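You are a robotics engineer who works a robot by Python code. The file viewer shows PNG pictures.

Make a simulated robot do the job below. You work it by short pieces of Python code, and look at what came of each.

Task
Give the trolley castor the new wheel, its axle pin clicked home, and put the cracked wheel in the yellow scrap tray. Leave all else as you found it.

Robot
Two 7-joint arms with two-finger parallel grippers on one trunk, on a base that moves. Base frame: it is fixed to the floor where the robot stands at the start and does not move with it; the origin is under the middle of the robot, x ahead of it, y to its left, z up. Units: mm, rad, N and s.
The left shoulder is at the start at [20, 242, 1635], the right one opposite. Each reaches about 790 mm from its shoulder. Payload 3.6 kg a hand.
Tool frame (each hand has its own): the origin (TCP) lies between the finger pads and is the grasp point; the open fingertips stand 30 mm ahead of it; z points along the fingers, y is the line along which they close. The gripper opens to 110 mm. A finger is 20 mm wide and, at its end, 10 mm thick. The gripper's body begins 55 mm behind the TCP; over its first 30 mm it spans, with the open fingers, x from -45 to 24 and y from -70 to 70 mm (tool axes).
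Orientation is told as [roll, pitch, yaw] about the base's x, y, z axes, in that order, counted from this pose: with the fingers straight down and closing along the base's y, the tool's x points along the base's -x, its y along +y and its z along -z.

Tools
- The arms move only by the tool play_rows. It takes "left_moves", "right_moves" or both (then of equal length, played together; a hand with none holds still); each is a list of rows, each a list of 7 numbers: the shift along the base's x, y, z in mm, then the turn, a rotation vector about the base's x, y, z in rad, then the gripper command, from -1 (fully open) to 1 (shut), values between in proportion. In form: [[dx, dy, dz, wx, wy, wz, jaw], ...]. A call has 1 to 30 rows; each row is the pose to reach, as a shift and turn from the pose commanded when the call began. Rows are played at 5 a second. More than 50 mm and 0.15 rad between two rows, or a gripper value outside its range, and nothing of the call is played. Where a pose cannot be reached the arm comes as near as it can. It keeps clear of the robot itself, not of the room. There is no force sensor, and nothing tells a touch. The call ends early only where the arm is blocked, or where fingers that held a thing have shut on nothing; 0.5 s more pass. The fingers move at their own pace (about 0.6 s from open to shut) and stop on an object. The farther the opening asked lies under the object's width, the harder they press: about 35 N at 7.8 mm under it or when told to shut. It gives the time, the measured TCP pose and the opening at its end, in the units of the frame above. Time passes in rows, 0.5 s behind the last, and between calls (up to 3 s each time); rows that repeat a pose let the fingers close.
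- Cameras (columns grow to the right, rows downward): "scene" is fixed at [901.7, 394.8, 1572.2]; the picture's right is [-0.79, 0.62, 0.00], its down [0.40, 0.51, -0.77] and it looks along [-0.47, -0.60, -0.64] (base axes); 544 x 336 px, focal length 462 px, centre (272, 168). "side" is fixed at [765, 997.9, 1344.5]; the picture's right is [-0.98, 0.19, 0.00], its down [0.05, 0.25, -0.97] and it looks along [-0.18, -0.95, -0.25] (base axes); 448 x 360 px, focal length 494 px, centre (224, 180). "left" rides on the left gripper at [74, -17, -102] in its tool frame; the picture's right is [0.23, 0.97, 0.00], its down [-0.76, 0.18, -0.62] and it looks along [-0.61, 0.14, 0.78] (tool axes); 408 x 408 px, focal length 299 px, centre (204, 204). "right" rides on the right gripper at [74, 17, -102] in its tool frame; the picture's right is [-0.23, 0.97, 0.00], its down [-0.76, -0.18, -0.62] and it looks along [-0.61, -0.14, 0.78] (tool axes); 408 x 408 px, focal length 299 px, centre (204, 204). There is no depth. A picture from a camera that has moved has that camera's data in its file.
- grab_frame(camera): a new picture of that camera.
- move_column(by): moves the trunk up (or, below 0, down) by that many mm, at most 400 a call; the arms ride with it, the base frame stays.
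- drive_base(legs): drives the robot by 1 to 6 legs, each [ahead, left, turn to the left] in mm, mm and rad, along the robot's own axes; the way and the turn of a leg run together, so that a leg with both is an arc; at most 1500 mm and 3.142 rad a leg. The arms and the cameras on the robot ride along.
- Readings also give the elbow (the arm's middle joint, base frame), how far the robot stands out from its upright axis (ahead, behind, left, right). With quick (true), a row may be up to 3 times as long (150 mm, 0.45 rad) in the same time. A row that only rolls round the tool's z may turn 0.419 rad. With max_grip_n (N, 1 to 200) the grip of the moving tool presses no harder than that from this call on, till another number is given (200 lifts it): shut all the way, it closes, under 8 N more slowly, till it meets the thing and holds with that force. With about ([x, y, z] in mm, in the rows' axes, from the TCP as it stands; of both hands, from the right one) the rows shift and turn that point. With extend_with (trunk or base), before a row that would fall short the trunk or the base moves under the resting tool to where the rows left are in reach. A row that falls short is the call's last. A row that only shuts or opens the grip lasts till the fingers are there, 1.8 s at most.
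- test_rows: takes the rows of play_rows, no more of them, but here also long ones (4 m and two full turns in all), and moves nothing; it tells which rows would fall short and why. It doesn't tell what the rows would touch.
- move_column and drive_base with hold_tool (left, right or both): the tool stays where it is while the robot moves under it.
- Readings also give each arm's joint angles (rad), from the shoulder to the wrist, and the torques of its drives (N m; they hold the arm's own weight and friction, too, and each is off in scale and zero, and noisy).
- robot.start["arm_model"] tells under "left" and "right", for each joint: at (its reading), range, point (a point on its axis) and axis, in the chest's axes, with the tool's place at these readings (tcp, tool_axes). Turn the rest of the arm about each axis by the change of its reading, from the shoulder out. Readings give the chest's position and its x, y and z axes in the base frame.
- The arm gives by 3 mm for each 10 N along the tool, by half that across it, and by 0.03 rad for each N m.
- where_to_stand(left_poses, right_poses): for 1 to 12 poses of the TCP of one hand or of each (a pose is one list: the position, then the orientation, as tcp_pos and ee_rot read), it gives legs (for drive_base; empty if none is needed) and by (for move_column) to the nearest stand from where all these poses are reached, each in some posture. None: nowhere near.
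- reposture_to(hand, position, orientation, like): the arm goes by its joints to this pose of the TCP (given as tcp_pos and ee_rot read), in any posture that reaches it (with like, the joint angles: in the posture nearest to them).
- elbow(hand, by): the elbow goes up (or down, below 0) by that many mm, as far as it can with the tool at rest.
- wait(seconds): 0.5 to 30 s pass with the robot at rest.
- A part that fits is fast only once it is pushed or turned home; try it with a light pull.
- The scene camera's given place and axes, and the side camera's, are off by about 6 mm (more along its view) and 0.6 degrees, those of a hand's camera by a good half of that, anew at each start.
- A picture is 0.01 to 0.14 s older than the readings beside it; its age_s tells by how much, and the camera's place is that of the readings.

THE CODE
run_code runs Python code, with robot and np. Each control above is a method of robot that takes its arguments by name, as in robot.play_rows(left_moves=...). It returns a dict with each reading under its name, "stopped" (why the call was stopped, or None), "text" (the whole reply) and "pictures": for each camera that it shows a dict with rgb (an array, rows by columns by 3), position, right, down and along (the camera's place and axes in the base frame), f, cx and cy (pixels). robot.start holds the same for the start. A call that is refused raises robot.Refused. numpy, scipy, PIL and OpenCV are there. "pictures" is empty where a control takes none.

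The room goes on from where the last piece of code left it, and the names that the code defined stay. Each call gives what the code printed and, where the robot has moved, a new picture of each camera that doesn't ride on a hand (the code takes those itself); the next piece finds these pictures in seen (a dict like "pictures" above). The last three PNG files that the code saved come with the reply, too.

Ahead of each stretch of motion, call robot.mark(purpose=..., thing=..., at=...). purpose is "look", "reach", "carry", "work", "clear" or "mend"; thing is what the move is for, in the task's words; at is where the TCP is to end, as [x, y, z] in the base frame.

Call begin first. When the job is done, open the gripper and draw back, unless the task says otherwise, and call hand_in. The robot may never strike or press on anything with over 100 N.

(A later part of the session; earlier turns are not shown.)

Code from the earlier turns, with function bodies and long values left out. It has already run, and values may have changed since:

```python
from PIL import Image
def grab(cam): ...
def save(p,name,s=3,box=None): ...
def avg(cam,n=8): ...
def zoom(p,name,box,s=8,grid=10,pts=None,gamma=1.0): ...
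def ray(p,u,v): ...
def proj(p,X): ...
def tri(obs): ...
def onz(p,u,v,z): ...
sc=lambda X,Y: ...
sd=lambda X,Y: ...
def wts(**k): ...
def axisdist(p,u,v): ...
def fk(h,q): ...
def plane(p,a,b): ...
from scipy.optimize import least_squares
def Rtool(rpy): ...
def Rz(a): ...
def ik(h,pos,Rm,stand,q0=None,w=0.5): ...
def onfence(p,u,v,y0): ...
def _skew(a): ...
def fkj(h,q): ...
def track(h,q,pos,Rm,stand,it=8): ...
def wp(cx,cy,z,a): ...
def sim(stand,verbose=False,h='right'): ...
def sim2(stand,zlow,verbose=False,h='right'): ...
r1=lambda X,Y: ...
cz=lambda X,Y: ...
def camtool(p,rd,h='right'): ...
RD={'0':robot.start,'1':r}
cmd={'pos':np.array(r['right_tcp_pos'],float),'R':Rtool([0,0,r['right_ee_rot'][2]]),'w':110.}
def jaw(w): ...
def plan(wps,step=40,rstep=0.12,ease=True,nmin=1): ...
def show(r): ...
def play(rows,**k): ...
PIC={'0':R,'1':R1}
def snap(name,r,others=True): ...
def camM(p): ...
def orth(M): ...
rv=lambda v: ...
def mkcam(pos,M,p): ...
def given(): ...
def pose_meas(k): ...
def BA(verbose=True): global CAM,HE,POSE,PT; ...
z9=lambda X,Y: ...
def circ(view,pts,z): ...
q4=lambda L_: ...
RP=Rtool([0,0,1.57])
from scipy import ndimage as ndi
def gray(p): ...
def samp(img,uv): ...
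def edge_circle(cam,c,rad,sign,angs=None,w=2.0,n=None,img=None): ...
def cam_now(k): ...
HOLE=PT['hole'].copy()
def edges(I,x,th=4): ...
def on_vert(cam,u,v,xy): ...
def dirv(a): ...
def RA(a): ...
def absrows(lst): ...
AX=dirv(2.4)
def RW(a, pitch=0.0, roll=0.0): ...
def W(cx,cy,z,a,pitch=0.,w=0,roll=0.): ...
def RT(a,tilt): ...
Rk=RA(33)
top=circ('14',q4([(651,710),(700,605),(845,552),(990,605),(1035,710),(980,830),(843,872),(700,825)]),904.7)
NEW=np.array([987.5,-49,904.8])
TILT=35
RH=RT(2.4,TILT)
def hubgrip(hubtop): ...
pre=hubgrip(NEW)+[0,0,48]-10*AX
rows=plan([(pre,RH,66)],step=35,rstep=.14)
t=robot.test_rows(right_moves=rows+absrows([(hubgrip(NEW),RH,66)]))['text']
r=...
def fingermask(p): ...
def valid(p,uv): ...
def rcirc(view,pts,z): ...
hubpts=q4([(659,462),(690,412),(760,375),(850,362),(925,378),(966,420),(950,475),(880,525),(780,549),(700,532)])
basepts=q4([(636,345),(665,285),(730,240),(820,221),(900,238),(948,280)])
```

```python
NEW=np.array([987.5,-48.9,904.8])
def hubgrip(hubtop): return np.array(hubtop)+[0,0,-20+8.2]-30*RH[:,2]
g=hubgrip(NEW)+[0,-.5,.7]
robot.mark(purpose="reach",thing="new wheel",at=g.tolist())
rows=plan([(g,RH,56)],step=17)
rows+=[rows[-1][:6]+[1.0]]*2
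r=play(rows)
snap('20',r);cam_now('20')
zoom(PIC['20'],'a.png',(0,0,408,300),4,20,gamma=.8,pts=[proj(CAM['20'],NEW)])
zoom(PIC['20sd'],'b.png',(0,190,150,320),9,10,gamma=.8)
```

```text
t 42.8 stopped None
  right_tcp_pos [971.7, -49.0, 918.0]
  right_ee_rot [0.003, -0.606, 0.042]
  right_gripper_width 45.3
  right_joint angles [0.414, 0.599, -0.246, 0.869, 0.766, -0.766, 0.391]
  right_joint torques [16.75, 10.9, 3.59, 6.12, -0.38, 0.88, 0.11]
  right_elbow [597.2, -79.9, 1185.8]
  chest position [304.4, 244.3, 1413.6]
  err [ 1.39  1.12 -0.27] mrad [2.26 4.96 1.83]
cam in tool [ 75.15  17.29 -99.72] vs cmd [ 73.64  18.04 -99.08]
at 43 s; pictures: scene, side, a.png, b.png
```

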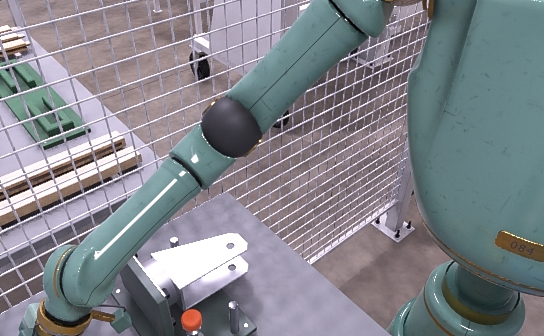

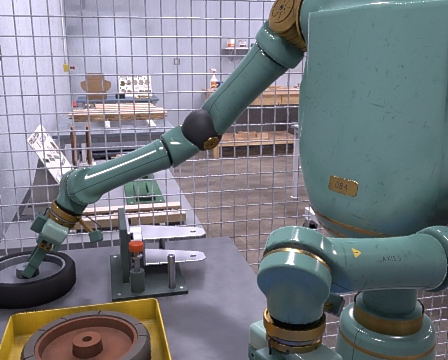

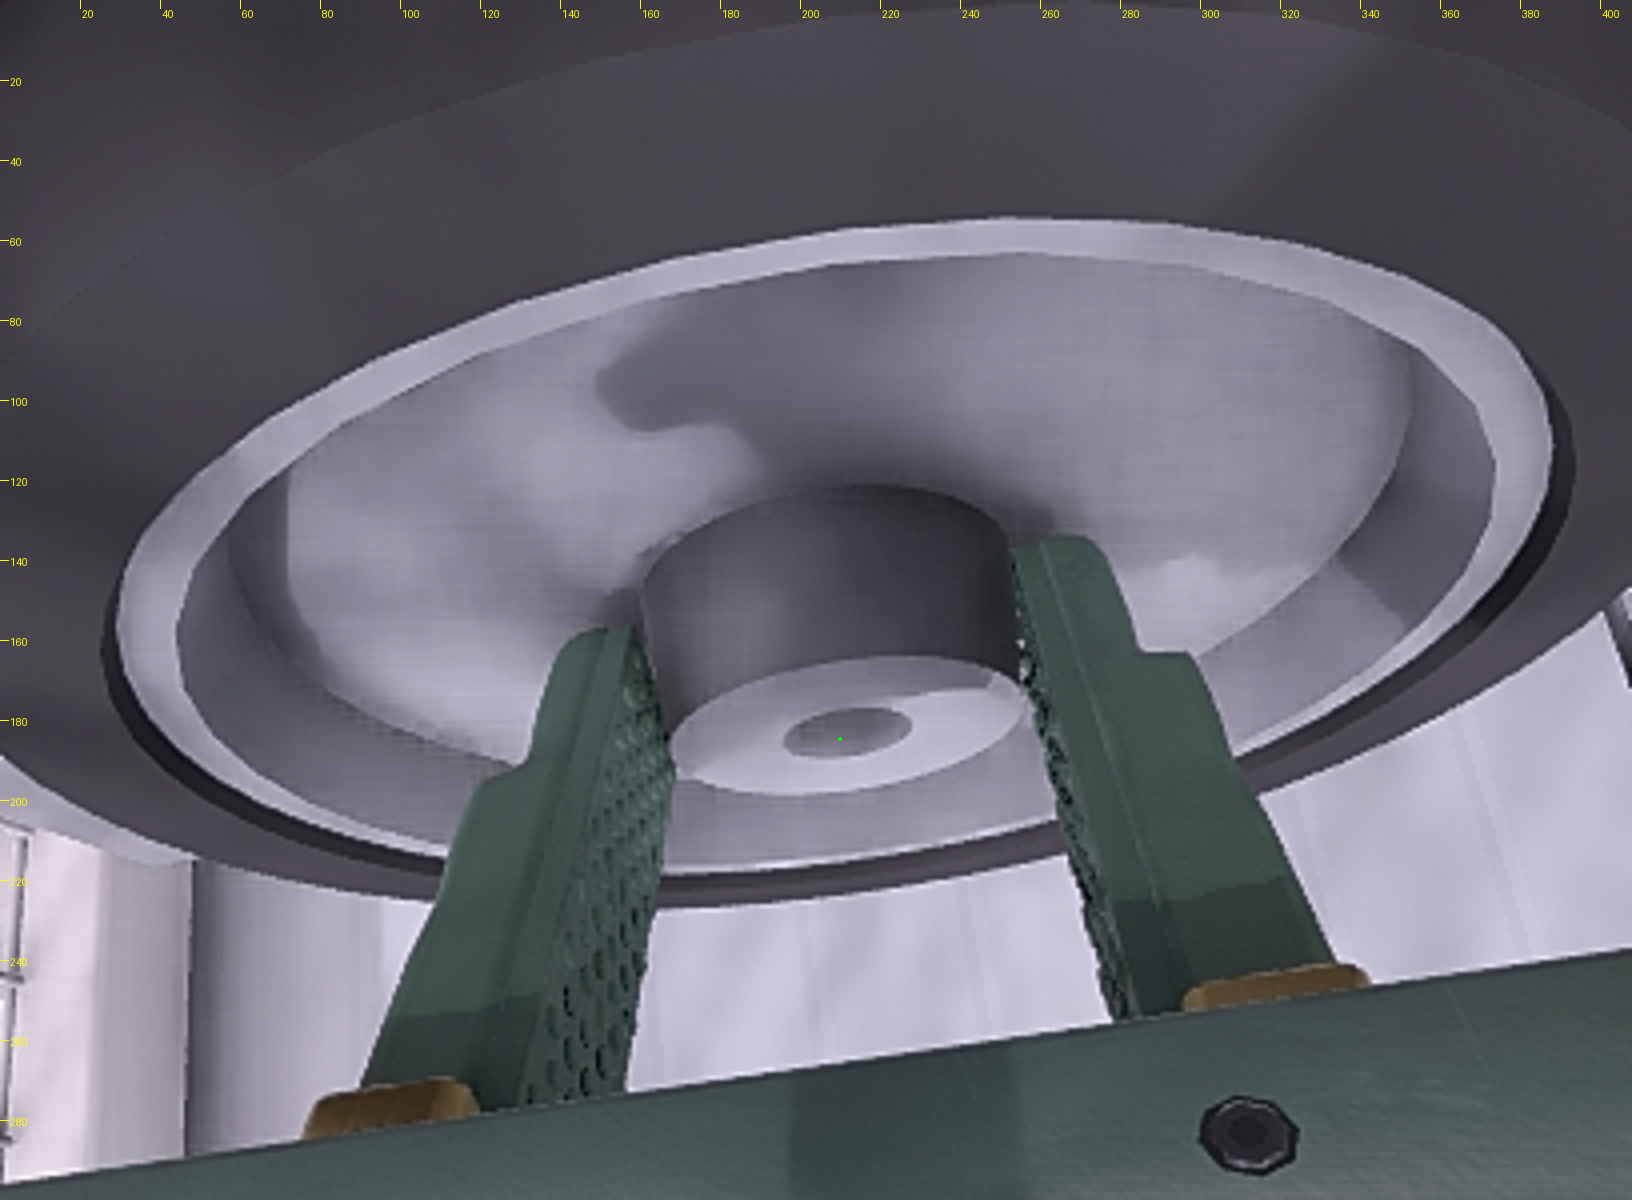

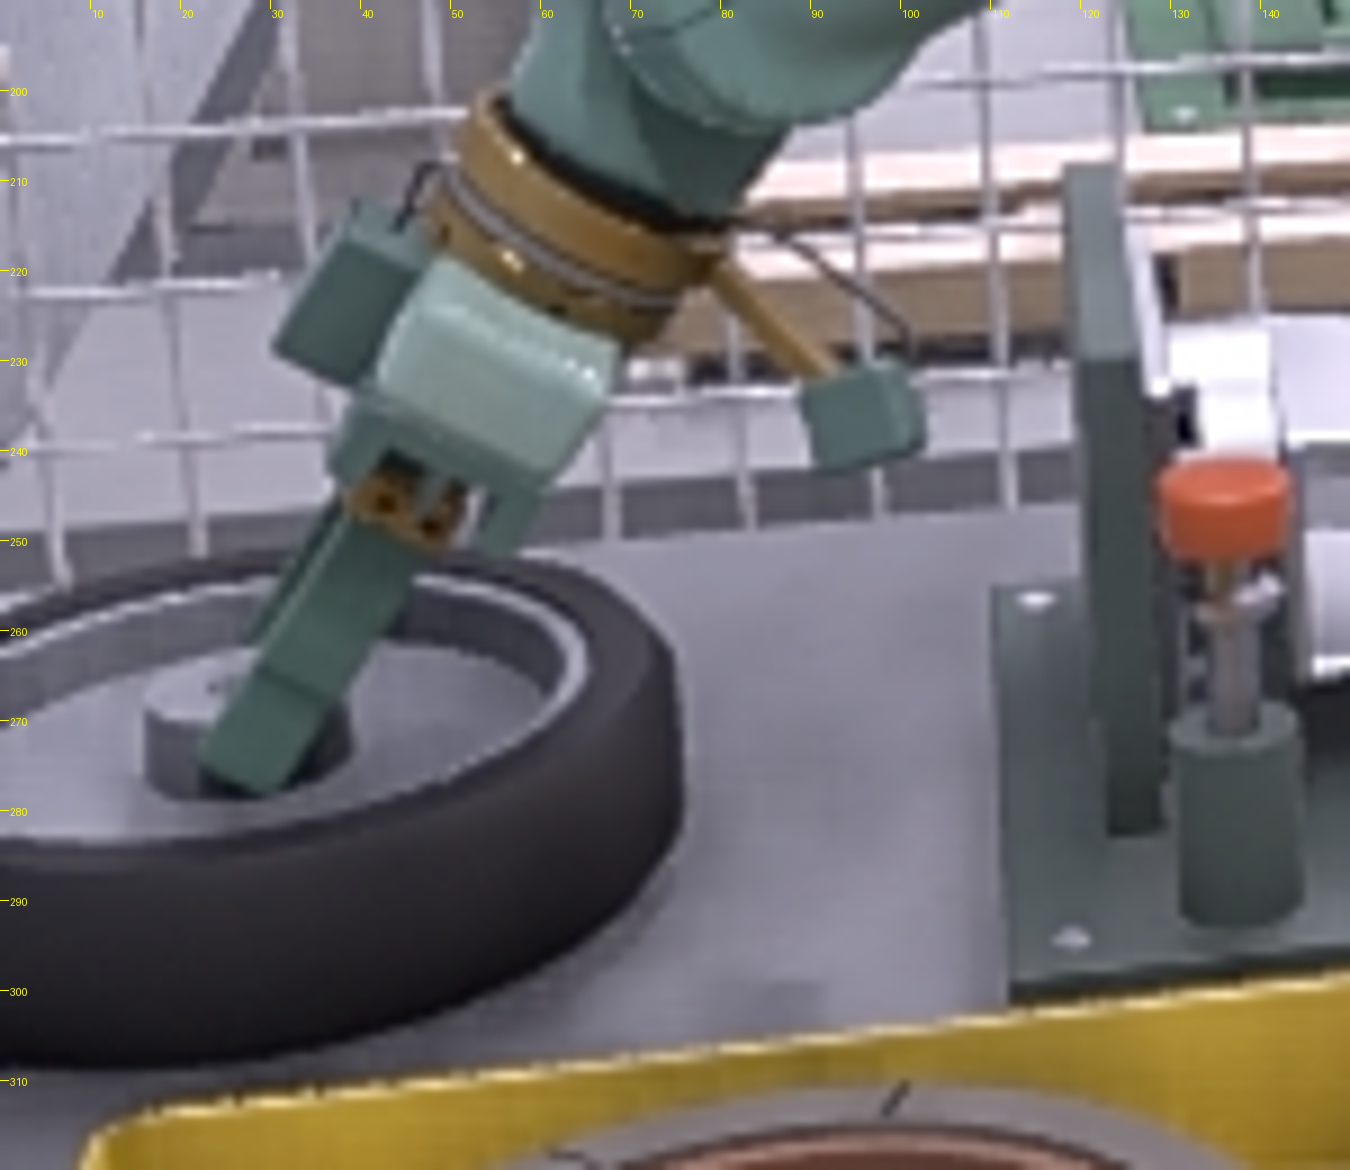

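```python
IN=hubgrip([HOLE[0],HOLE[1],945.2])-24*AX
robot.mark(purpose="carry",thing="new wheel",at=IN.tolist())
r=play([[0,0,4,0,0,0,1],[0,0,11,0,0,0,1],[0,0,17,0,0,0,1]])
snap('21',r);cam_now('21')
a=gray(PIC['20'])[:300];b=gray(PIC['21'])[:300]
Image.fromarray(np.dstack([a,b,b]).astype(np.uint8)).resize((1632,1200),Image.BICUBIC).save('a.png')
zoom(PIC['21sd'],'b.png',(0,190,150,320),6,10,gamma=.8)
```

```text
t 44.1 stopped stopped in row 3 (right hand): the held thing left the tool; the commanded pose is now the measured one
  right_tcp_pos [970.5, -50.4, 936.0]
  right_ee_rot [0.003, -0.611, 0.04]
  right_gripper_width 0.2
  right_joint angles [0.377, 0.628, -0.223, 0.974, 0.775, -0.841, 0.452]
  right_joint torques [14.8, 9.39, 3.3, 5.67, -0.24, 0.73, 0.07]
  right_elbow [592.5, -95.1, 1184.7]
  chest position [304.1, 244.5, 1413.7]
  err [ 0.19 -0.28  0.73] mrad [ 2.46 -0.03 -0.17]
time: 44.1
left_tcp_pos: [588.5, 531.8, 932.0]
left_ee_rot: [0.002, 0.0, 0.389]
left_gripper_width: 110.1
left_joint angles: [0.148, -0.094, -0.168, 1.569, 0.656, -2.121, 0.897]
left_joint torques: [10.95, -2.47, -0.57, 4.24, 0.02, -0.06, 0.04]
left_elbow: [307.3, 469.0, 1111.0]
right_tcp_pos: [970.5, -50.4, 936.0]
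right_ee_rot: [0.003, -0.611, 0.04]
right_gripper_width: 0.2
right_joint angles: [0.377, 0.628, -0.223, 0.974, 0.775, -0.841, 0.452]
right_joint torques: [14.8, 9.39, 3.3, 5.67, -0.24, 0.73, 0.07]
right_elbow: [592.5, -95.1, 1184.7]
right joints allow a turn about the tool's z of: [4.538, -5.236]
trunk travel left (down, up): [-528.0, 235.0]
robot x, y, heading: [296.2, 243.1, 0.387]
stands out: [538.0, 302.0, 300.0, 575.0]
chest position: [304.1, 244.5, 1413.7]
chest axes: [[0.9248, 0.38, -0.0199], [-0.3801, 0.9249, -0.0001], [0.0184, 0.0076, 0.9998]]
stopped in row 3 (right hand): the held thing left the tool; the commanded pose is now the measured one
cam in tool [  72.93   15.93 -101.46] vs cmd [  72.36   15.57 -101.97]
at 44 s; pictures: scene, side, a.png, b.png
```

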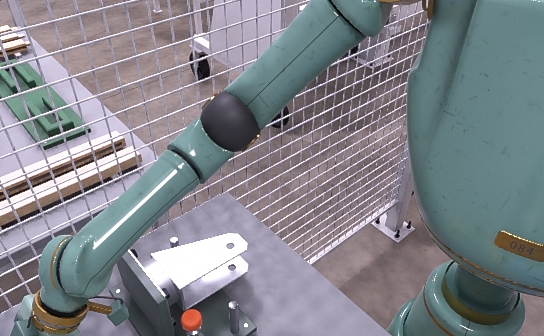

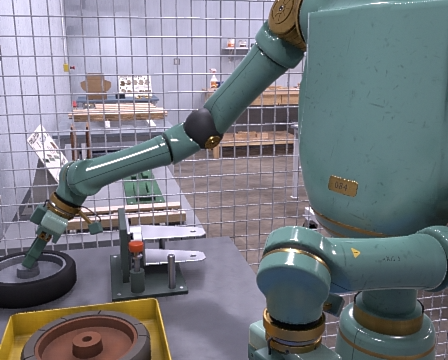

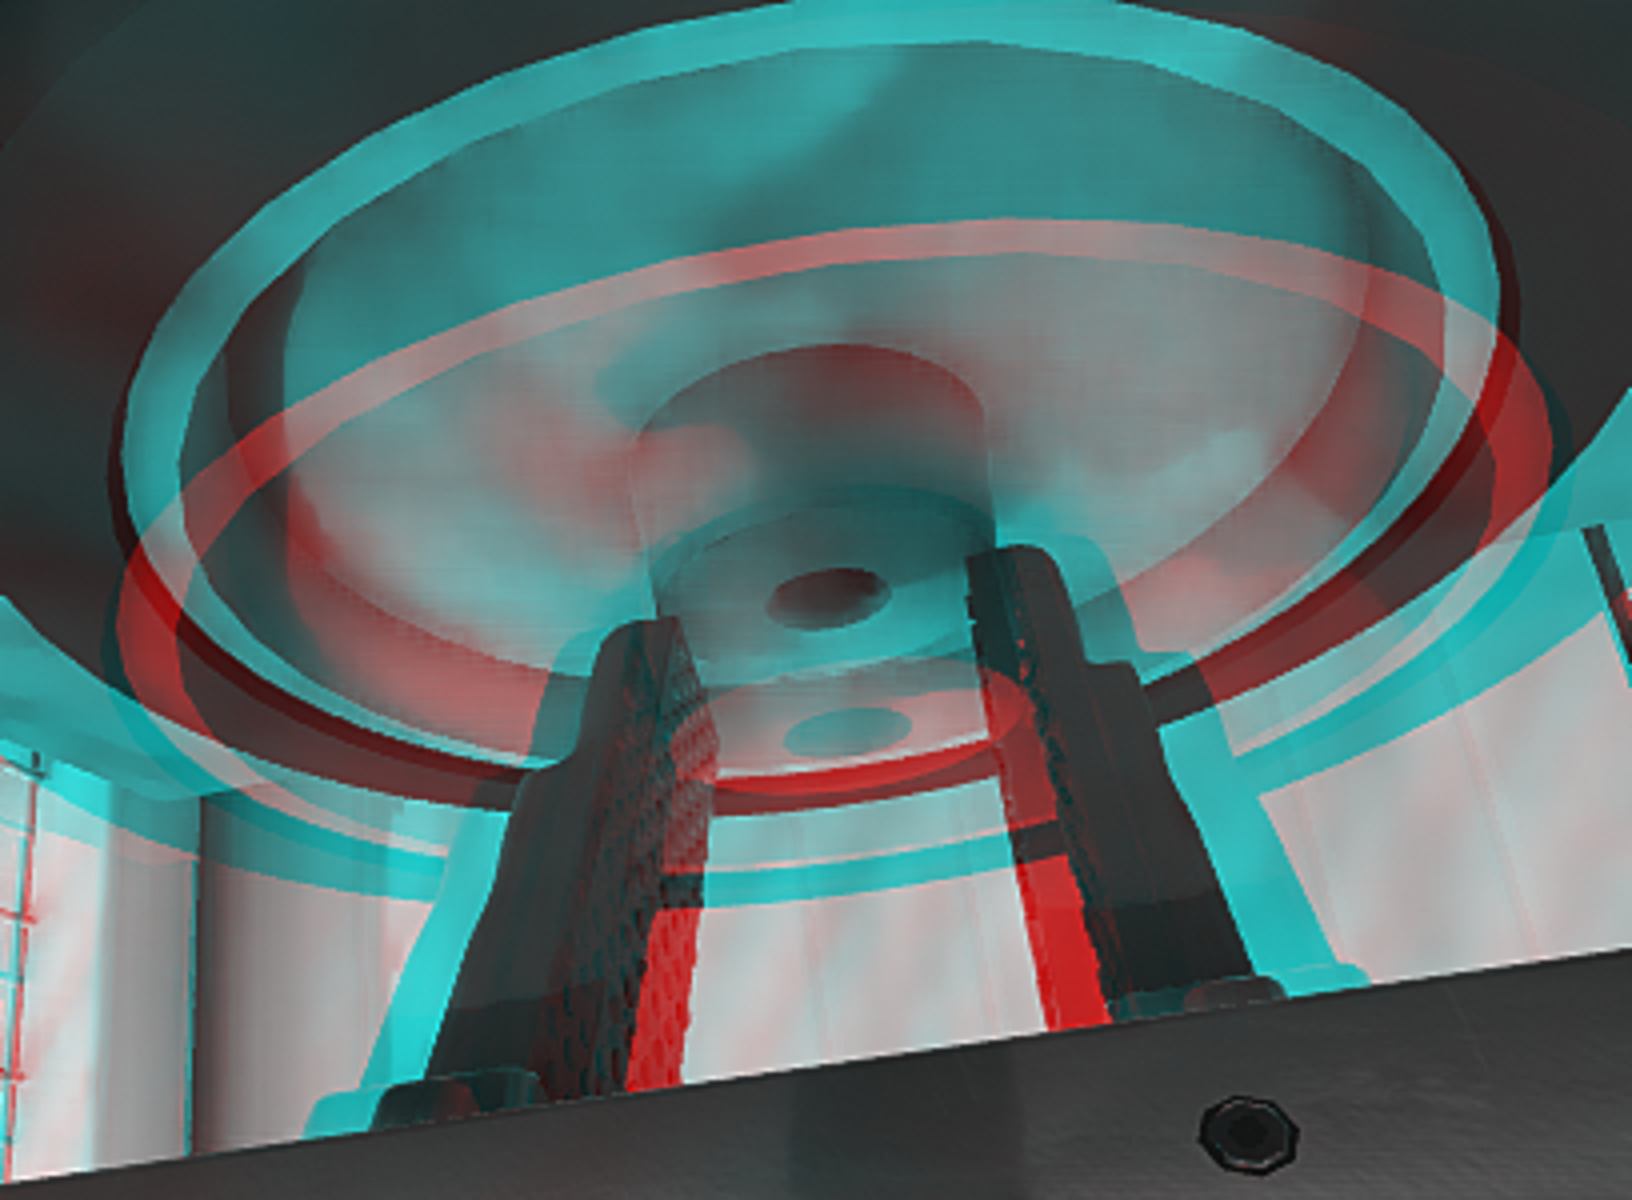

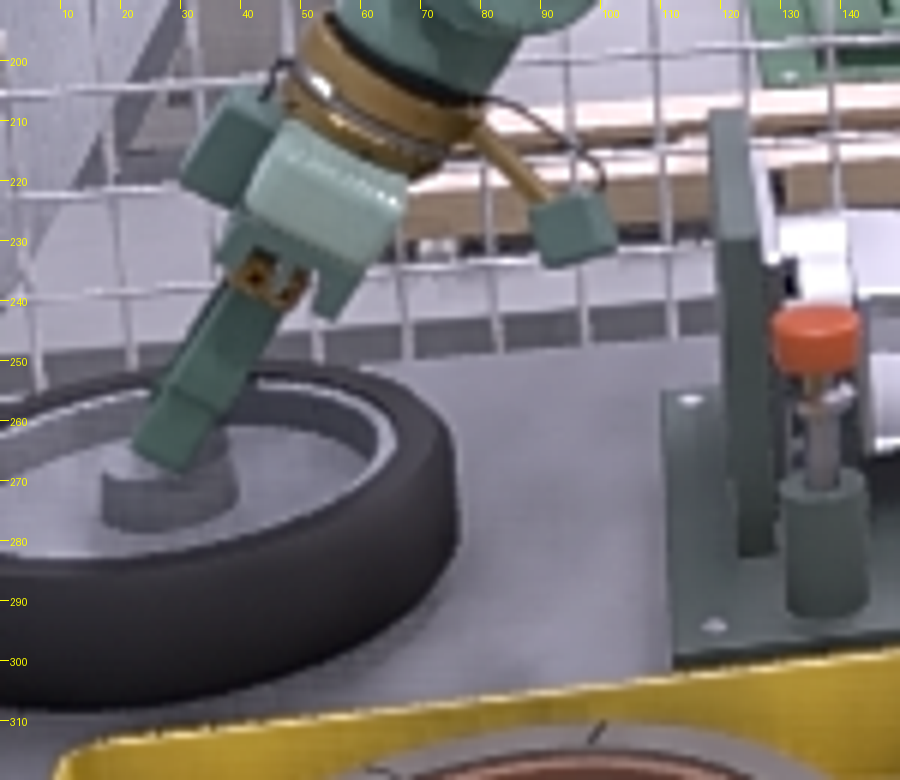

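```python
cmd['pos']=POSE['21'][0].copy();cmd['R']=POSE['21'][1].copy();cmd['w']=0
for a_,b_ in [('14','16'),('15','16'),('18','17'),('10','12'),('21','20'),('19','21')]:
    q=np.array(RD[b_]['right_joint angles']);J=fkj('right',q)[3]
    d=np.array(RD[b_]['right_joint torques'])-RD[a_]['right_joint torques']
    print(a_,b_,'dtau',d,'Jz',J[2]/1000,'W',(J[2]/1000@d)/((J[2]/1000)@(J[2]/1000)))
p=grab('right');print(p['age_s'])
zoom(p,'a.png',(100,60,310,280),7,10,gamma=.6)
print('knob',circ('9',[(130+u/7,60+v/7) for u,v in [(294,660),(330,770),(485,841),(640,770),(678,660)]],964.5))
print('hub now',onz(CAM['21'],829/4,599/4,904.8))
```

```text
14 16 dtau [4.19 0.36 2.22 3.07 0.08 0.02 0.  ] Jz [ 0.24 -0.03  0.17  0.24 -0.    0.   -0.  ] W 14.546046559509982
15 16 dtau [ 2.99 -1.91  1.44  3.63  0.45  0.65 -0.06] Jz [ 0.24 -0.03  0.17  0.24 -0.    0.   -0.  ] W 13.030344300361593
18 17 dtau [ 3.36  0.68  0.42  1.44 -0.18 -0.08  0.11] Jz [ 0.5  -0.05  0.13  0.21 -0.    0.   -0.  ] W 6.431320297679812
10 12 dtau [-1.83 -0.56 -1.31  1.91  0.13  0.08 -0.21] Jz [ 0.03  0.08  0.07  0.18 -0.    0.    0.  ] W 3.744393419797395
21 20 dtau [ 1.95  1.51  0.29  0.45 -0.14  0.15  0.04] Jz [ 0.5   0.26  0.19  0.29 -0.01  0.09  0.  ] W 3.5385784103949534
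19 21 dtau [ 0.52 -0.39 -0.27 -0.41  0.07  0.12  0.02] Jz [ 0.49  0.26  0.21  0.29 -0.02  0.09  0.  ] W -0.029122712198402748
0.114
knob (array([757.82,  26.68,  15.1 ]), np.float64(0.16))
hub now [987.56 -49.84 904.8 ]
at 44 s; pictures: a.png
```

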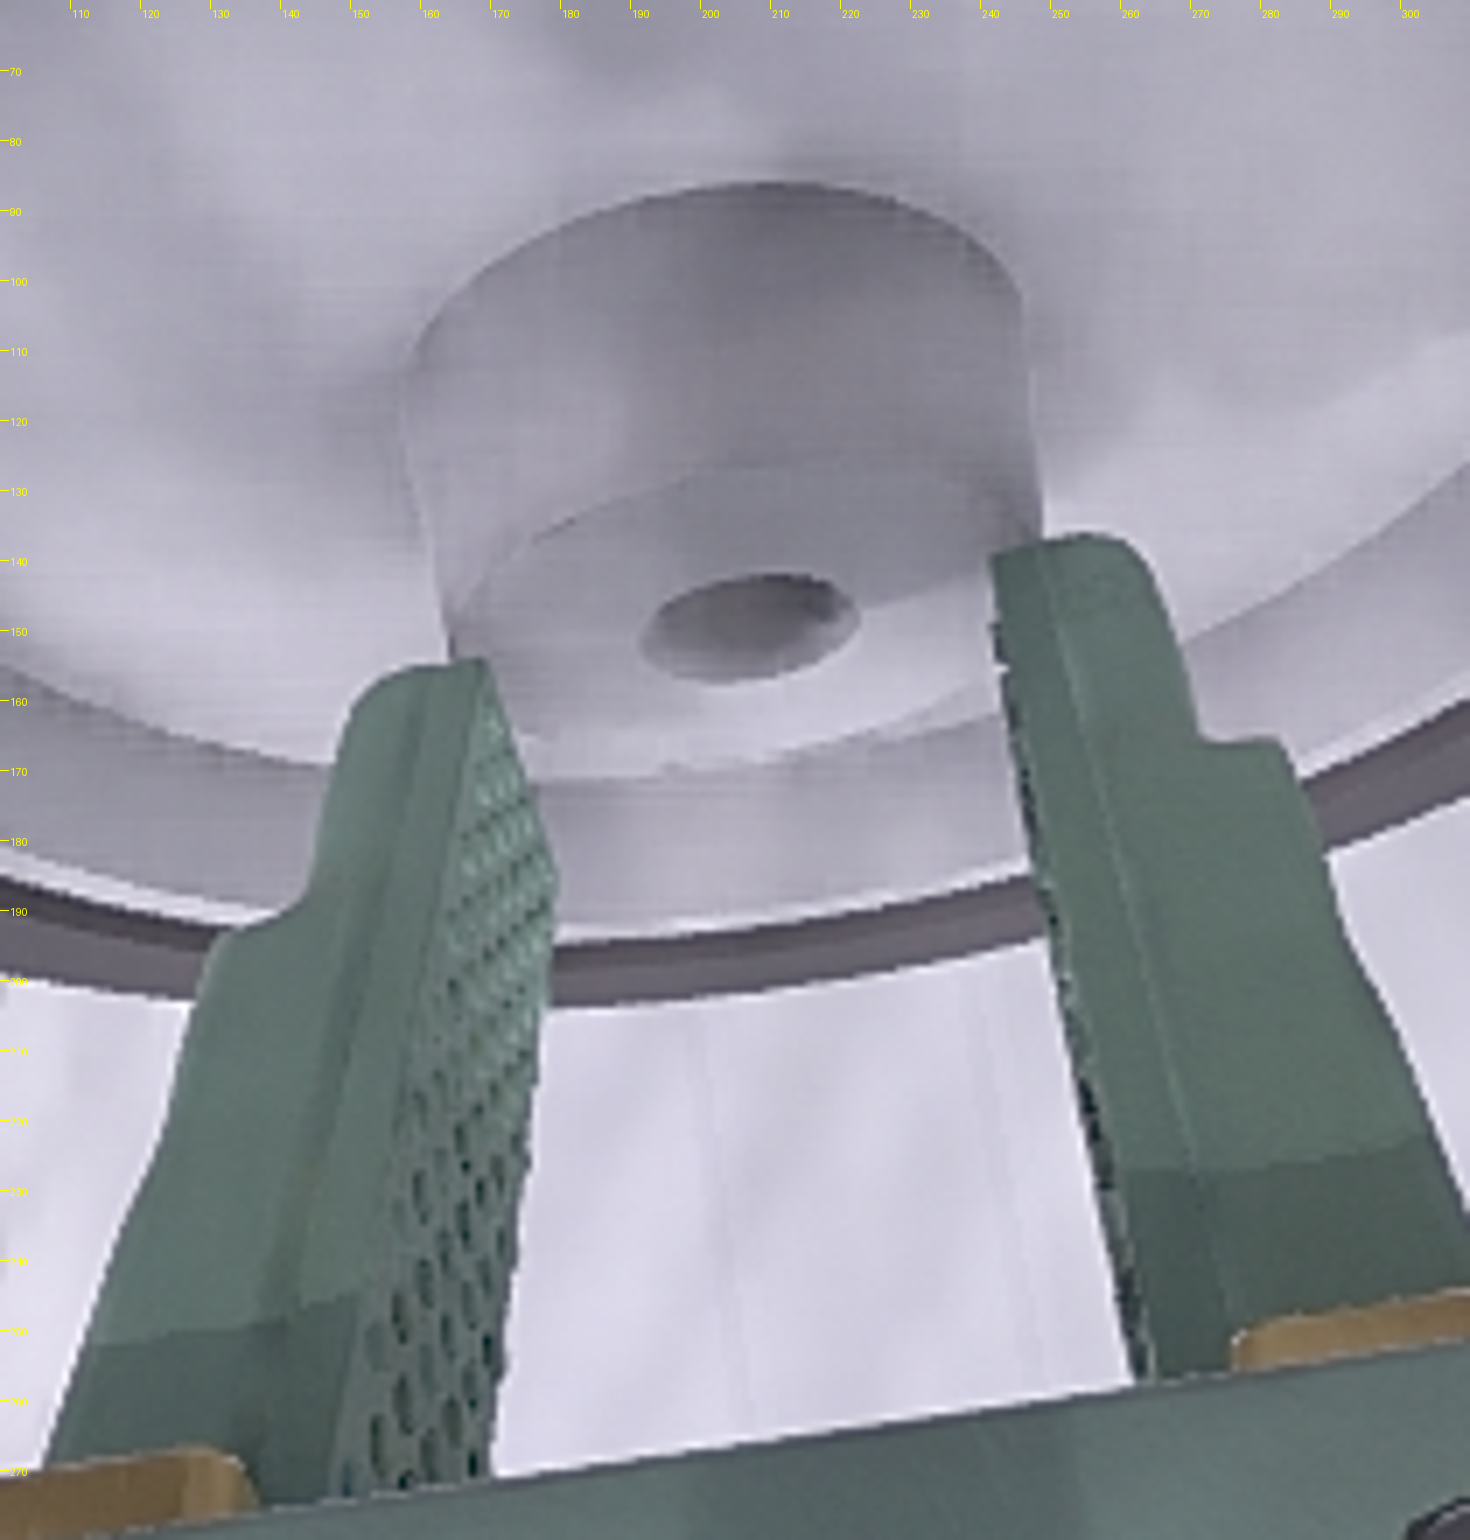

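```python
RV=RT(2.4,0)
for st in [(313,176,0.83),(311,196,0.85),(311,150,0.8)]:
    print(st);q=np.array(RD['21']['right_joint angles'])
    for nm,pos,Rm,zc in [('new',(985,-49.5,916.3),RV,1414),('over',(750,-60,1068),RV,1566),('front',(487,-70,1068),RV,1566),('low',(487,-70,957),RV,1566),('in',(596,-66,957),RV,1566),('rim',(510,-70,954),RA(2.4),1566),('hold',(757,25,972),RP,1566),('pinup',(625,-65,1075),RP,1566)]:
        q,e,pts=ik('right',pos,Rm,(*st,zc),q)
        u=pts[5]-pts[1];d=np.linalg.norm(u);u/=d;c=pts[1]+u*((pts[3]-pts[1])@u);rad=np.linalg.norm(pts[3]-c)
        print(' ',nm,q,round(e,1),'d',round(d),'elbow',pts[3],'ymin',round(c[1]-rad*np.sqrt(1-u[1]**2)))
wts(right_poses=[[985,-49.5,916.3,0,0,0.042]])
```

```text
(313, 176, 0.83)
  new [ 0.16  0.85  0.02  0.79  1.32 -1.47  0.61] 0.0 d 576 elbow [ 720.25  -85.99 1217.34] ymin -101
  over [-0.75  0.51  0.44  1.87  1.15 -1.57  1.03] 0.0 d 404 elbow [ 516.39 -201.96 1353.02] ymin -238
  front [-1.14 -0.39  0.48  2.2   0.67 -1.26  0.43] 3.3 d 325 elbow [ 252.94  -89.75 1420.54] ymin -269
  low [-0.92 -0.3   0.47  1.75  0.54 -0.96  0.34] 0.0 d 431 elbow [ 294.67  -85.55 1362.68] ymin -230
  in [-0.72 -0.12  0.55  1.7   0.66 -1.23  0.46] 0.0 d 439 elbow [ 362.56  -95.74 1315.44] ymin -224
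  rim [-0.99  0.34 -0.1   1.73  0.37 -0.83 -0.34] 0.0 d 433 elbow [ 424.01 -212.19 1380.93] ymin -229
  hold [-0.41  0.58 -0.03  1.51  0.94 -1.3  -0.39] 0.0 d 477 elbow [ 577.83 -143.75 1314.2 ] ymin -158
  pinup [-1.14  1.26 -0.22  2.15  0.51 -0.85  0.52] 0.0 d 337 elbow [ 667.54 -231.38 1497.92] ymin -264
(311, 196, 0.85)
  new [ 0.11  0.88  0.08  0.76  1.35 -1.45  0.54] 0.0 d 579 elbow [ 720.32  -70.52 1221.44] ymin -84
  over [-0.8   0.48  0.51  1.85  1.17 -1.53  0.95] 0.0 d 409 elbow [ 509.02 -184.12 1359.36] ymin -222
  front [-1.14 -0.39  0.55  2.16  0.75 -1.25  0.36] 6.4 d 335 elbow [ 256.86  -72.9  1421.22] ymin -250
  low [-0.93 -0.3   0.54  1.72  0.61 -0.95  0.25] 0.0 d 437 elbow [ 296.51  -67.12 1364.84] ymin -213
  in [-0.74 -0.12  0.61  1.68  0.71 -1.21  0.4 ] 0.0 d 445 elbow [ 363.86  -79.79 1319.26] ymin -208
  rim [-1.04  0.33 -0.05  1.7   0.4  -0.76 -0.42] 0.0 d 439 elbow [ 421.78 -194.1  1390.09] ymin -212
  hold [-0.47  0.6   0.01  1.51  0.97 -1.24 -0.43] 0.0 d 477 elbow [ 578.15 -134.3  1324.42] ymin -147
  pinup [-1.14  0.39  0.37  2.12  0.92 -1.27 -0.46] 0.0 d 344 elbow [ 437.85 -219.18 1422.95] ymin -246
(311, 150, 0.8)
  new [ 0.28  0.8  -0.03  0.77  1.25 -1.5   0.64] 0.0 d 578 elbow [ 719.69  -95.28 1212.43] ymin -113
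  over [-0.65  0.53  0.35  1.88  1.13 -1.64  1.12] 0.0 d 402 elbow [ 521.79 -218.56 1338.82] ymin -257
  front [-1.14 -0.32  0.34  2.24  0.56 -1.28  0.59] 0.0 d 315 elbow [ 252.42 -129.22 1416.79] ymin -292
  low [-0.91 -0.23  0.34  1.77  0.44 -1.    0.52] 0.0 d 425 elbow [ 295.83 -122.38 1357.86] ymin -251
  in [-0.7  -0.07  0.43  1.73  0.61 -1.26  0.6 ] 0.0 d 435 elbow [ 365.47 -127.99 1310.6 ] ymin -244
  rim [-0.91  0.41 -0.2   1.76  0.35 -0.92 -0.2 ] 0.0 d 428 elbow [ 435.55 -238.3  1367.34] ymin -249
  hold [-0.3   0.57 -0.12  1.49  0.93 -1.34 -0.33] 0.0 d 481 elbow [ 582.26 -155.81 1305.25] ymin -170
  pinup [-1.    0.52  0.19  2.17  0.87 -1.4  -0.22] 0.0 d 333 elbow [ 464.82 -266.31 1397.52] ymin -285
legs: []
by: -400.0
at 44 s; pictures: scene, side
```

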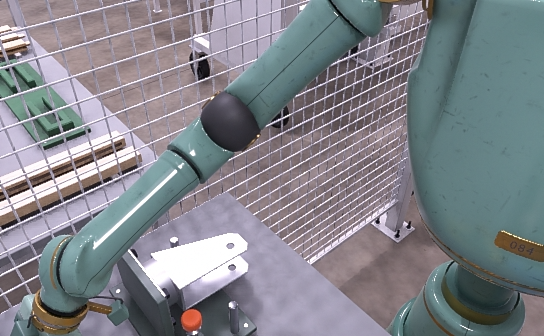

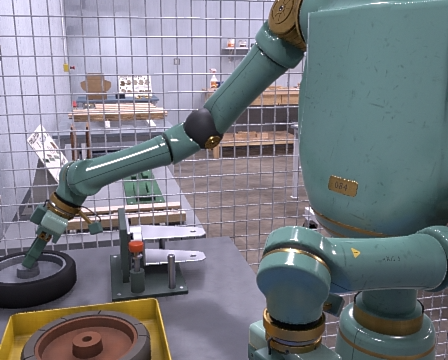

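```python
NEW=np.array([987.5,-49.8,904.8])
gv=NEW-2.5*AX+[0,0,11.3]
robot.mark(purpose="mend",thing="new wheel",at=gv.tolist())
rows=plan([((975,-50.2,955),RT(2.4,22),66)],step=20)
t=robot.test_rows(right_moves=rows)['text'];print(t)
if t.startswith('every'):
    r=play(rows)
    x0,y0,h0=r['robot x, y, heading'];th=0.76-h0
    D=Rz(-h0)@np.array([306-x0,175-y0,0]);v=Rz(-th/2)@D*th/(2*np.sin(th/2));print(v,th)
    r=robot.drive_base(legs=[[float(v[0]),float(v[1]),float(th)]],hold_tool='right')
    print(r['text'])
    snap('22',r);cam_now('22')
    zoom(PIC['22'],'a.png',(0,0,408,300),3,20,gamma=.8,pts=[proj(CAM['22'],NEW)])
```

```text
every row is in reach
t 45.3 stopped None
  right_tcp_pos [975.7, -47.9, 953.7]
  right_ee_rot [0.0, -0.385, 0.042]
  right_gripper_width 66.4
  right_joint angles [0.557, 0.618, -0.243, 0.841, 0.941, -1.176, 0.44]
  right_joint torques [18.33, 8.7, 2.39, 5.46, -0.21, 0.4, 0.07]
  right_elbow [630.3, -71.9, 1205.7]
  chest position [304.6, 244.7, 1413.7]
  err [ 0.7  2.3 -1.3] mrad [ 0.04 -1.03  0.11]
[-28.88 -62.89   0.  ] 0.373
time: 49.5
left_tcp_pos: [481.2, 545.9, 932.2]
left_ee_rot: [0.001, 0.0, 0.742]
left_gripper_width: 110.1
left_joint angles: [0.166, -0.016, -0.253, 1.567, 0.75, -2.122, 0.984]
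left_joint torques: [11.34, -2.55, -0.38, 4.22, 0.0, -0.09, 0.06]
left_elbow: [224.5, 412.5, 1110.2]
right_tcp_pos: [969.9, -63.4, 952.7]
right_ee_rot: [-0.001, -0.382, 0.023]
right_gripper_width: 66.4
right_joint angles: [-0.192, 0.885, 0.122, 1.358, 1.042, -1.159, 0.871]
right_joint torques: [7.01, 14.4, 5.0, 4.62, -0.29, 0.48, 0.0]
right_elbow: [646.4, -172.1, 1218.0]
trunk travel left (down, up): [-528.0, 235.0]
robot x, y, heading: [303.6, 172.1, 0.749]
stands out: [439.0, 319.0, 295.0, 669.0]
chest position: [312.9, 178.2, 1415.7]
chest axes: [[0.7365, 0.6761, -0.0198], [-0.6763, 0.7367, 0.0005], [0.015, 0.013, 0.9998]]
cam in tool [  73.11   16.43 -101.16] vs cmd [  78.7     5.55 -101.15]
at 50 s; pictures: scene, side, a.png
```

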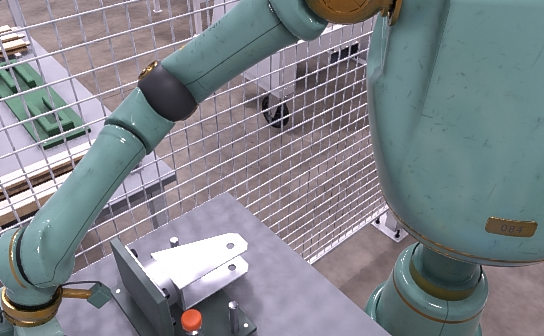

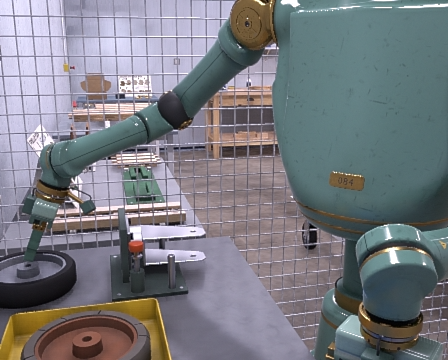

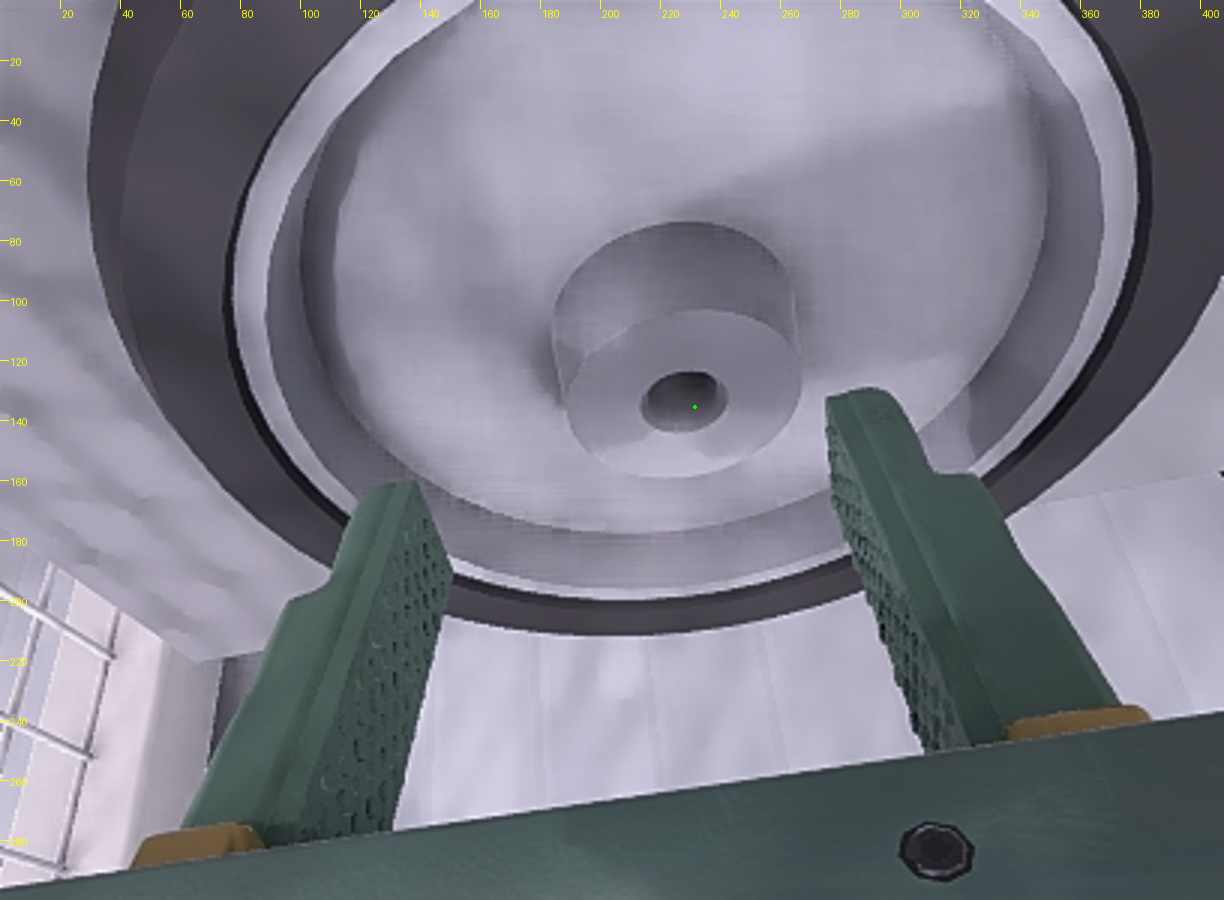

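```python
cmd['pos']=POSE['22'][0].copy();cmd['R']=POSE['22'][1].copy()
print(onz(CAM['22'],684/3,402/3,904.8))
rows=plan([(gv+[-3,-2,22],RT(2.4,5),66),(gv,RV,62)],step=16,rstep=.1)
t=robot.test_rows(right_moves=rows)['text'];print(len(rows),t)
if t.startswith('every'):
    r=play(rows)
    snap('23',r);cam_now('23')
    zoom(PIC['23'],'a.png',(0,0,408,300),4,20,gamma=.8,pts=[proj(CAM['23'],NEW),proj(CAM['23'],[*POSE['23'][0][:2],904.8])])
```

```text
[985.61 -51.61 904.8 ]
6 every row is in reach
t 51.2 stopped None
  right_tcp_pos [985.1, -49.4, 918.6]
  right_ee_rot [0.001, -0.001, 0.044]
  right_gripper_width 62.2
  right_joint angles [0.389, 0.798, -0.113, 0.689, 1.265, -1.475, 0.565]
  right_joint torques [11.97, 14.21, 2.48, 4.66, -0.2, 0.2, 0.08]
  right_elbow [715.8, -75.4, 1219.9]
  chest position [312.7, 178.6, 1415.7]
  err [0.1 0.5 2.5] mrad [ 1.04 -0.96  2.11]
cam in tool [  75.43   17.04 -101.06] vs cmd [  75.44   17.28 -103.5 ]
at 51 s; pictures: scene, side, a.png
```

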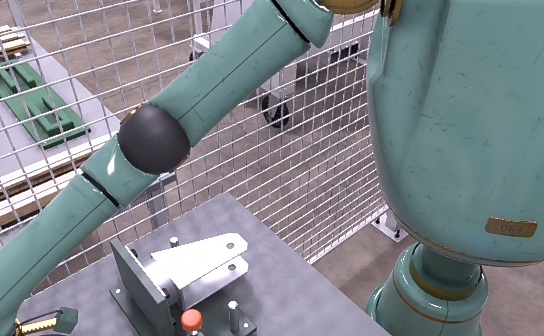

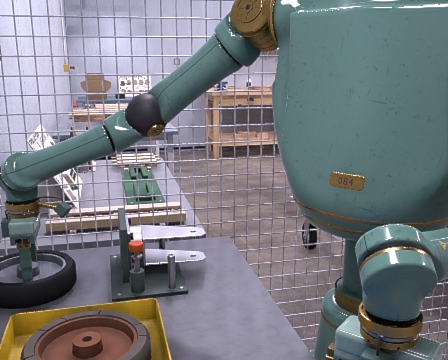

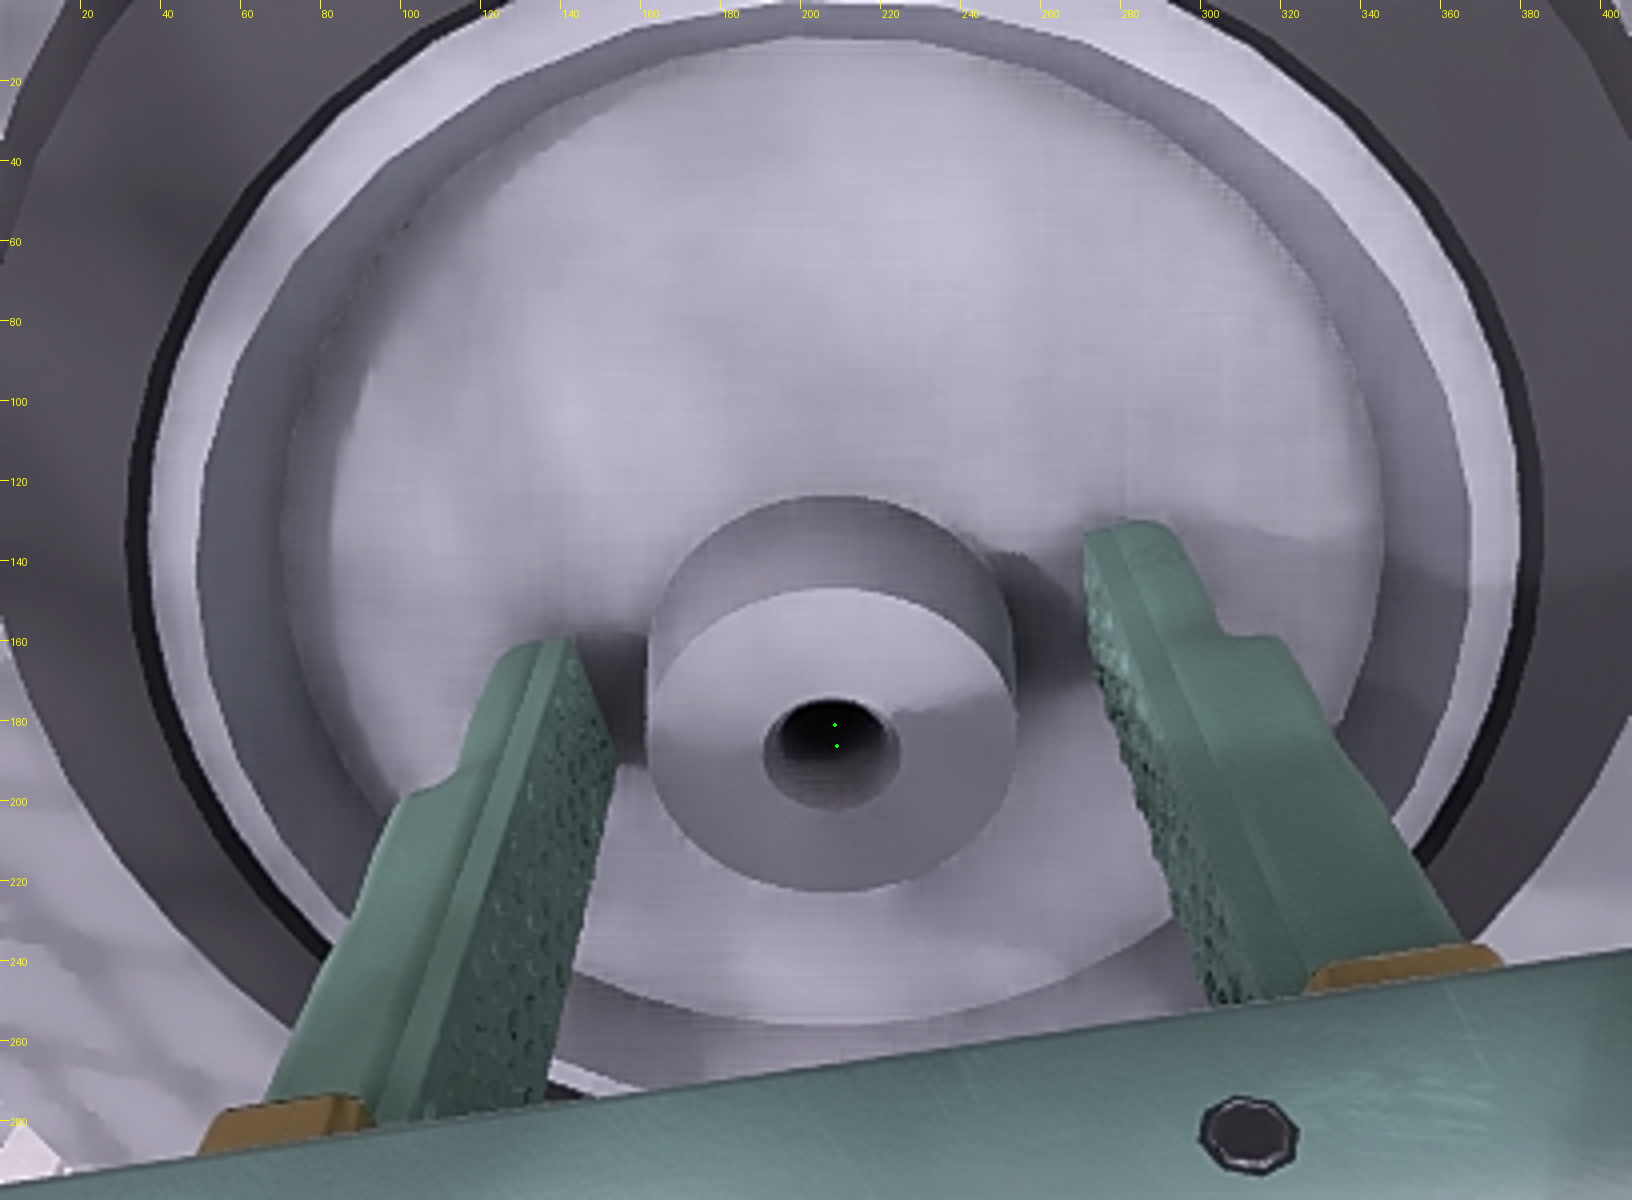

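```python
def toolcam(k): return mkcam(HE[0],HE[1],PIC[k])
def wheel_level(k,c0,th=0):
    """hub top centre from the rim edge, wheel taken as level"""
    c=np.array(c0,float)
    for w in (3,1.5):
        e=edge_circle(CAM[k],c+[0,0,-4],77.3,-1,np.arange(0,360,3),w=w);e=e[valid(PIC[k],e)]
        o=CAM[k]['position'];D=np.array([ray(CAM[k],*p)[1] for p in e])
        def f(c):
            X=o+D*((c[2]-4-o[2])/D[:,2])[:,None];return np.linalg.norm(X[:,:2]-c[:2],axis=1)-77.3
        s=least_squares(f,c,loss='cauchy',f_scale=.2);c=s.x
    return c,len(e),np.median(np.abs(s.fun))
for k,c0 in [('14',[621,145,905.5]),('15',[621.5,145.3,905.5]),('20',[987.5,-48.5,904.8]),('21',NEW),('22',[986,-51.5,904.8]),('23',[988.5,-50,904.8])]:
    c,n,m=wheel_level(k,c0);print(k,c,n,round(m,2),'in tool',POSE[k][1].T@(c-POSE[k][0]),'rel',c-POSE[k][0])
```

```text
14 [620.82 144.98 903.77] 54 0.06 in tool [ 0.64  1.07 12.79] rel [ -0.55  -1.11 -12.79]
15 [621.34 144.83 903.88] 61 0.04 in tool [ 0.86  0.34 12.36] rel [  0.16  -0.9  -12.36]
20 [987.98 -48.07 903.56] 100 0.25 in tool [-5.45  0.21 20.82] rel [ 16.32   0.96 -13.99]
21 [986.62 -49.96 904.94] 91 0.15 in tool [ 5.32  0.26 35.13] rel [ 15.76   1.03 -31.83]
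22 [986.9  -51.72 903.27] 77 0.08 in tool [ 3.05 11.62 52.6 ] rel [ 16.52  12.01 -49.94]
23 [988.02 -50.57 905.16] 58 0.07 in tool [-3.36 -1.23 13.68] rel [  3.43  -1.06 -13.68]
at 51 s; pictures: none, as the robot has not moved
```

```python
r=play([[1.2,-1,-1.8,0,0,0,jaw(54)]]+[[1.2,-1,-1.8,0,0,0,1]]*2)
snap('24',r,False);cam_now('24')
IN=np.array([HOLE[0],HOLE[1],957.5])-31*AX
robot.mark(purpose="carry",thing="new wheel",at=IN.tolist())
r=play([[0,0,3,0,0,0,1],[0,0,7,0,0,0,1],[0,0,11,0,0,0,1]])
snap('25',r);cam_now('25')
a=gray(PIC['24'])[:300];b=gray(PIC['25'])[:300]
Image.fromarray(np.dstack([a,b,b]).astype(np.uint8)).resize((1632,1200),Image.BICUBIC).save('a.png')
zoom(PIC['25sd'],'b.png',(0,190,150,320),6,10,gamma=.8)
```

```text
t 52.1 stopped None
  right_tcp_pos [984.6, -50.2, 916.9]
  right_ee_rot [0.001, -0.001, 0.044]
  right_gripper_width 45.4
  right_joint angles [0.407, 0.794, -0.117, 0.66, 1.257, -1.463, 0.546]
  right_joint torques [12.37, 13.5, 2.4, 4.93, 0.03, 0.61, -0.06]
  right_elbow [720.0, -72.7, 1222.1]
  chest position [312.1, 180.0, 1415.2]
  err [-1.6  0.7  2.6] mrad [ 1.04 -0.96  2.11]
cam in tool [  72.62   17.22 -100.76] vs cmd [  74.32   17.73 -103.3 ]
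t 53.1 stopped None
  right_tcp_pos [985.2, -50.9, 920.4]
  right_ee_rot [0.001, 0.003, 0.044]
  right_gripper_width 45.4
  right_joint angles [0.382, 0.805, -0.108, 0.707, 1.274, -1.492, 0.578]
  right_joint torques [18.73, 18.9, 4.3, 6.38, -0.22, 0.23, -0.02]
  right_elbow [716.6, -81.0, 1221.4]
  chest position [314.0, 178.1, 1416.0]
  err [-1.   0.  -4.9] mrad [0.87 3.04 2.11]
cam in tool [  72.64   16.7  -101.27] vs cmd [ 73.38  16.49 -96.6 ]
at 53 s; pictures: scene, side, a.png, b.png
```

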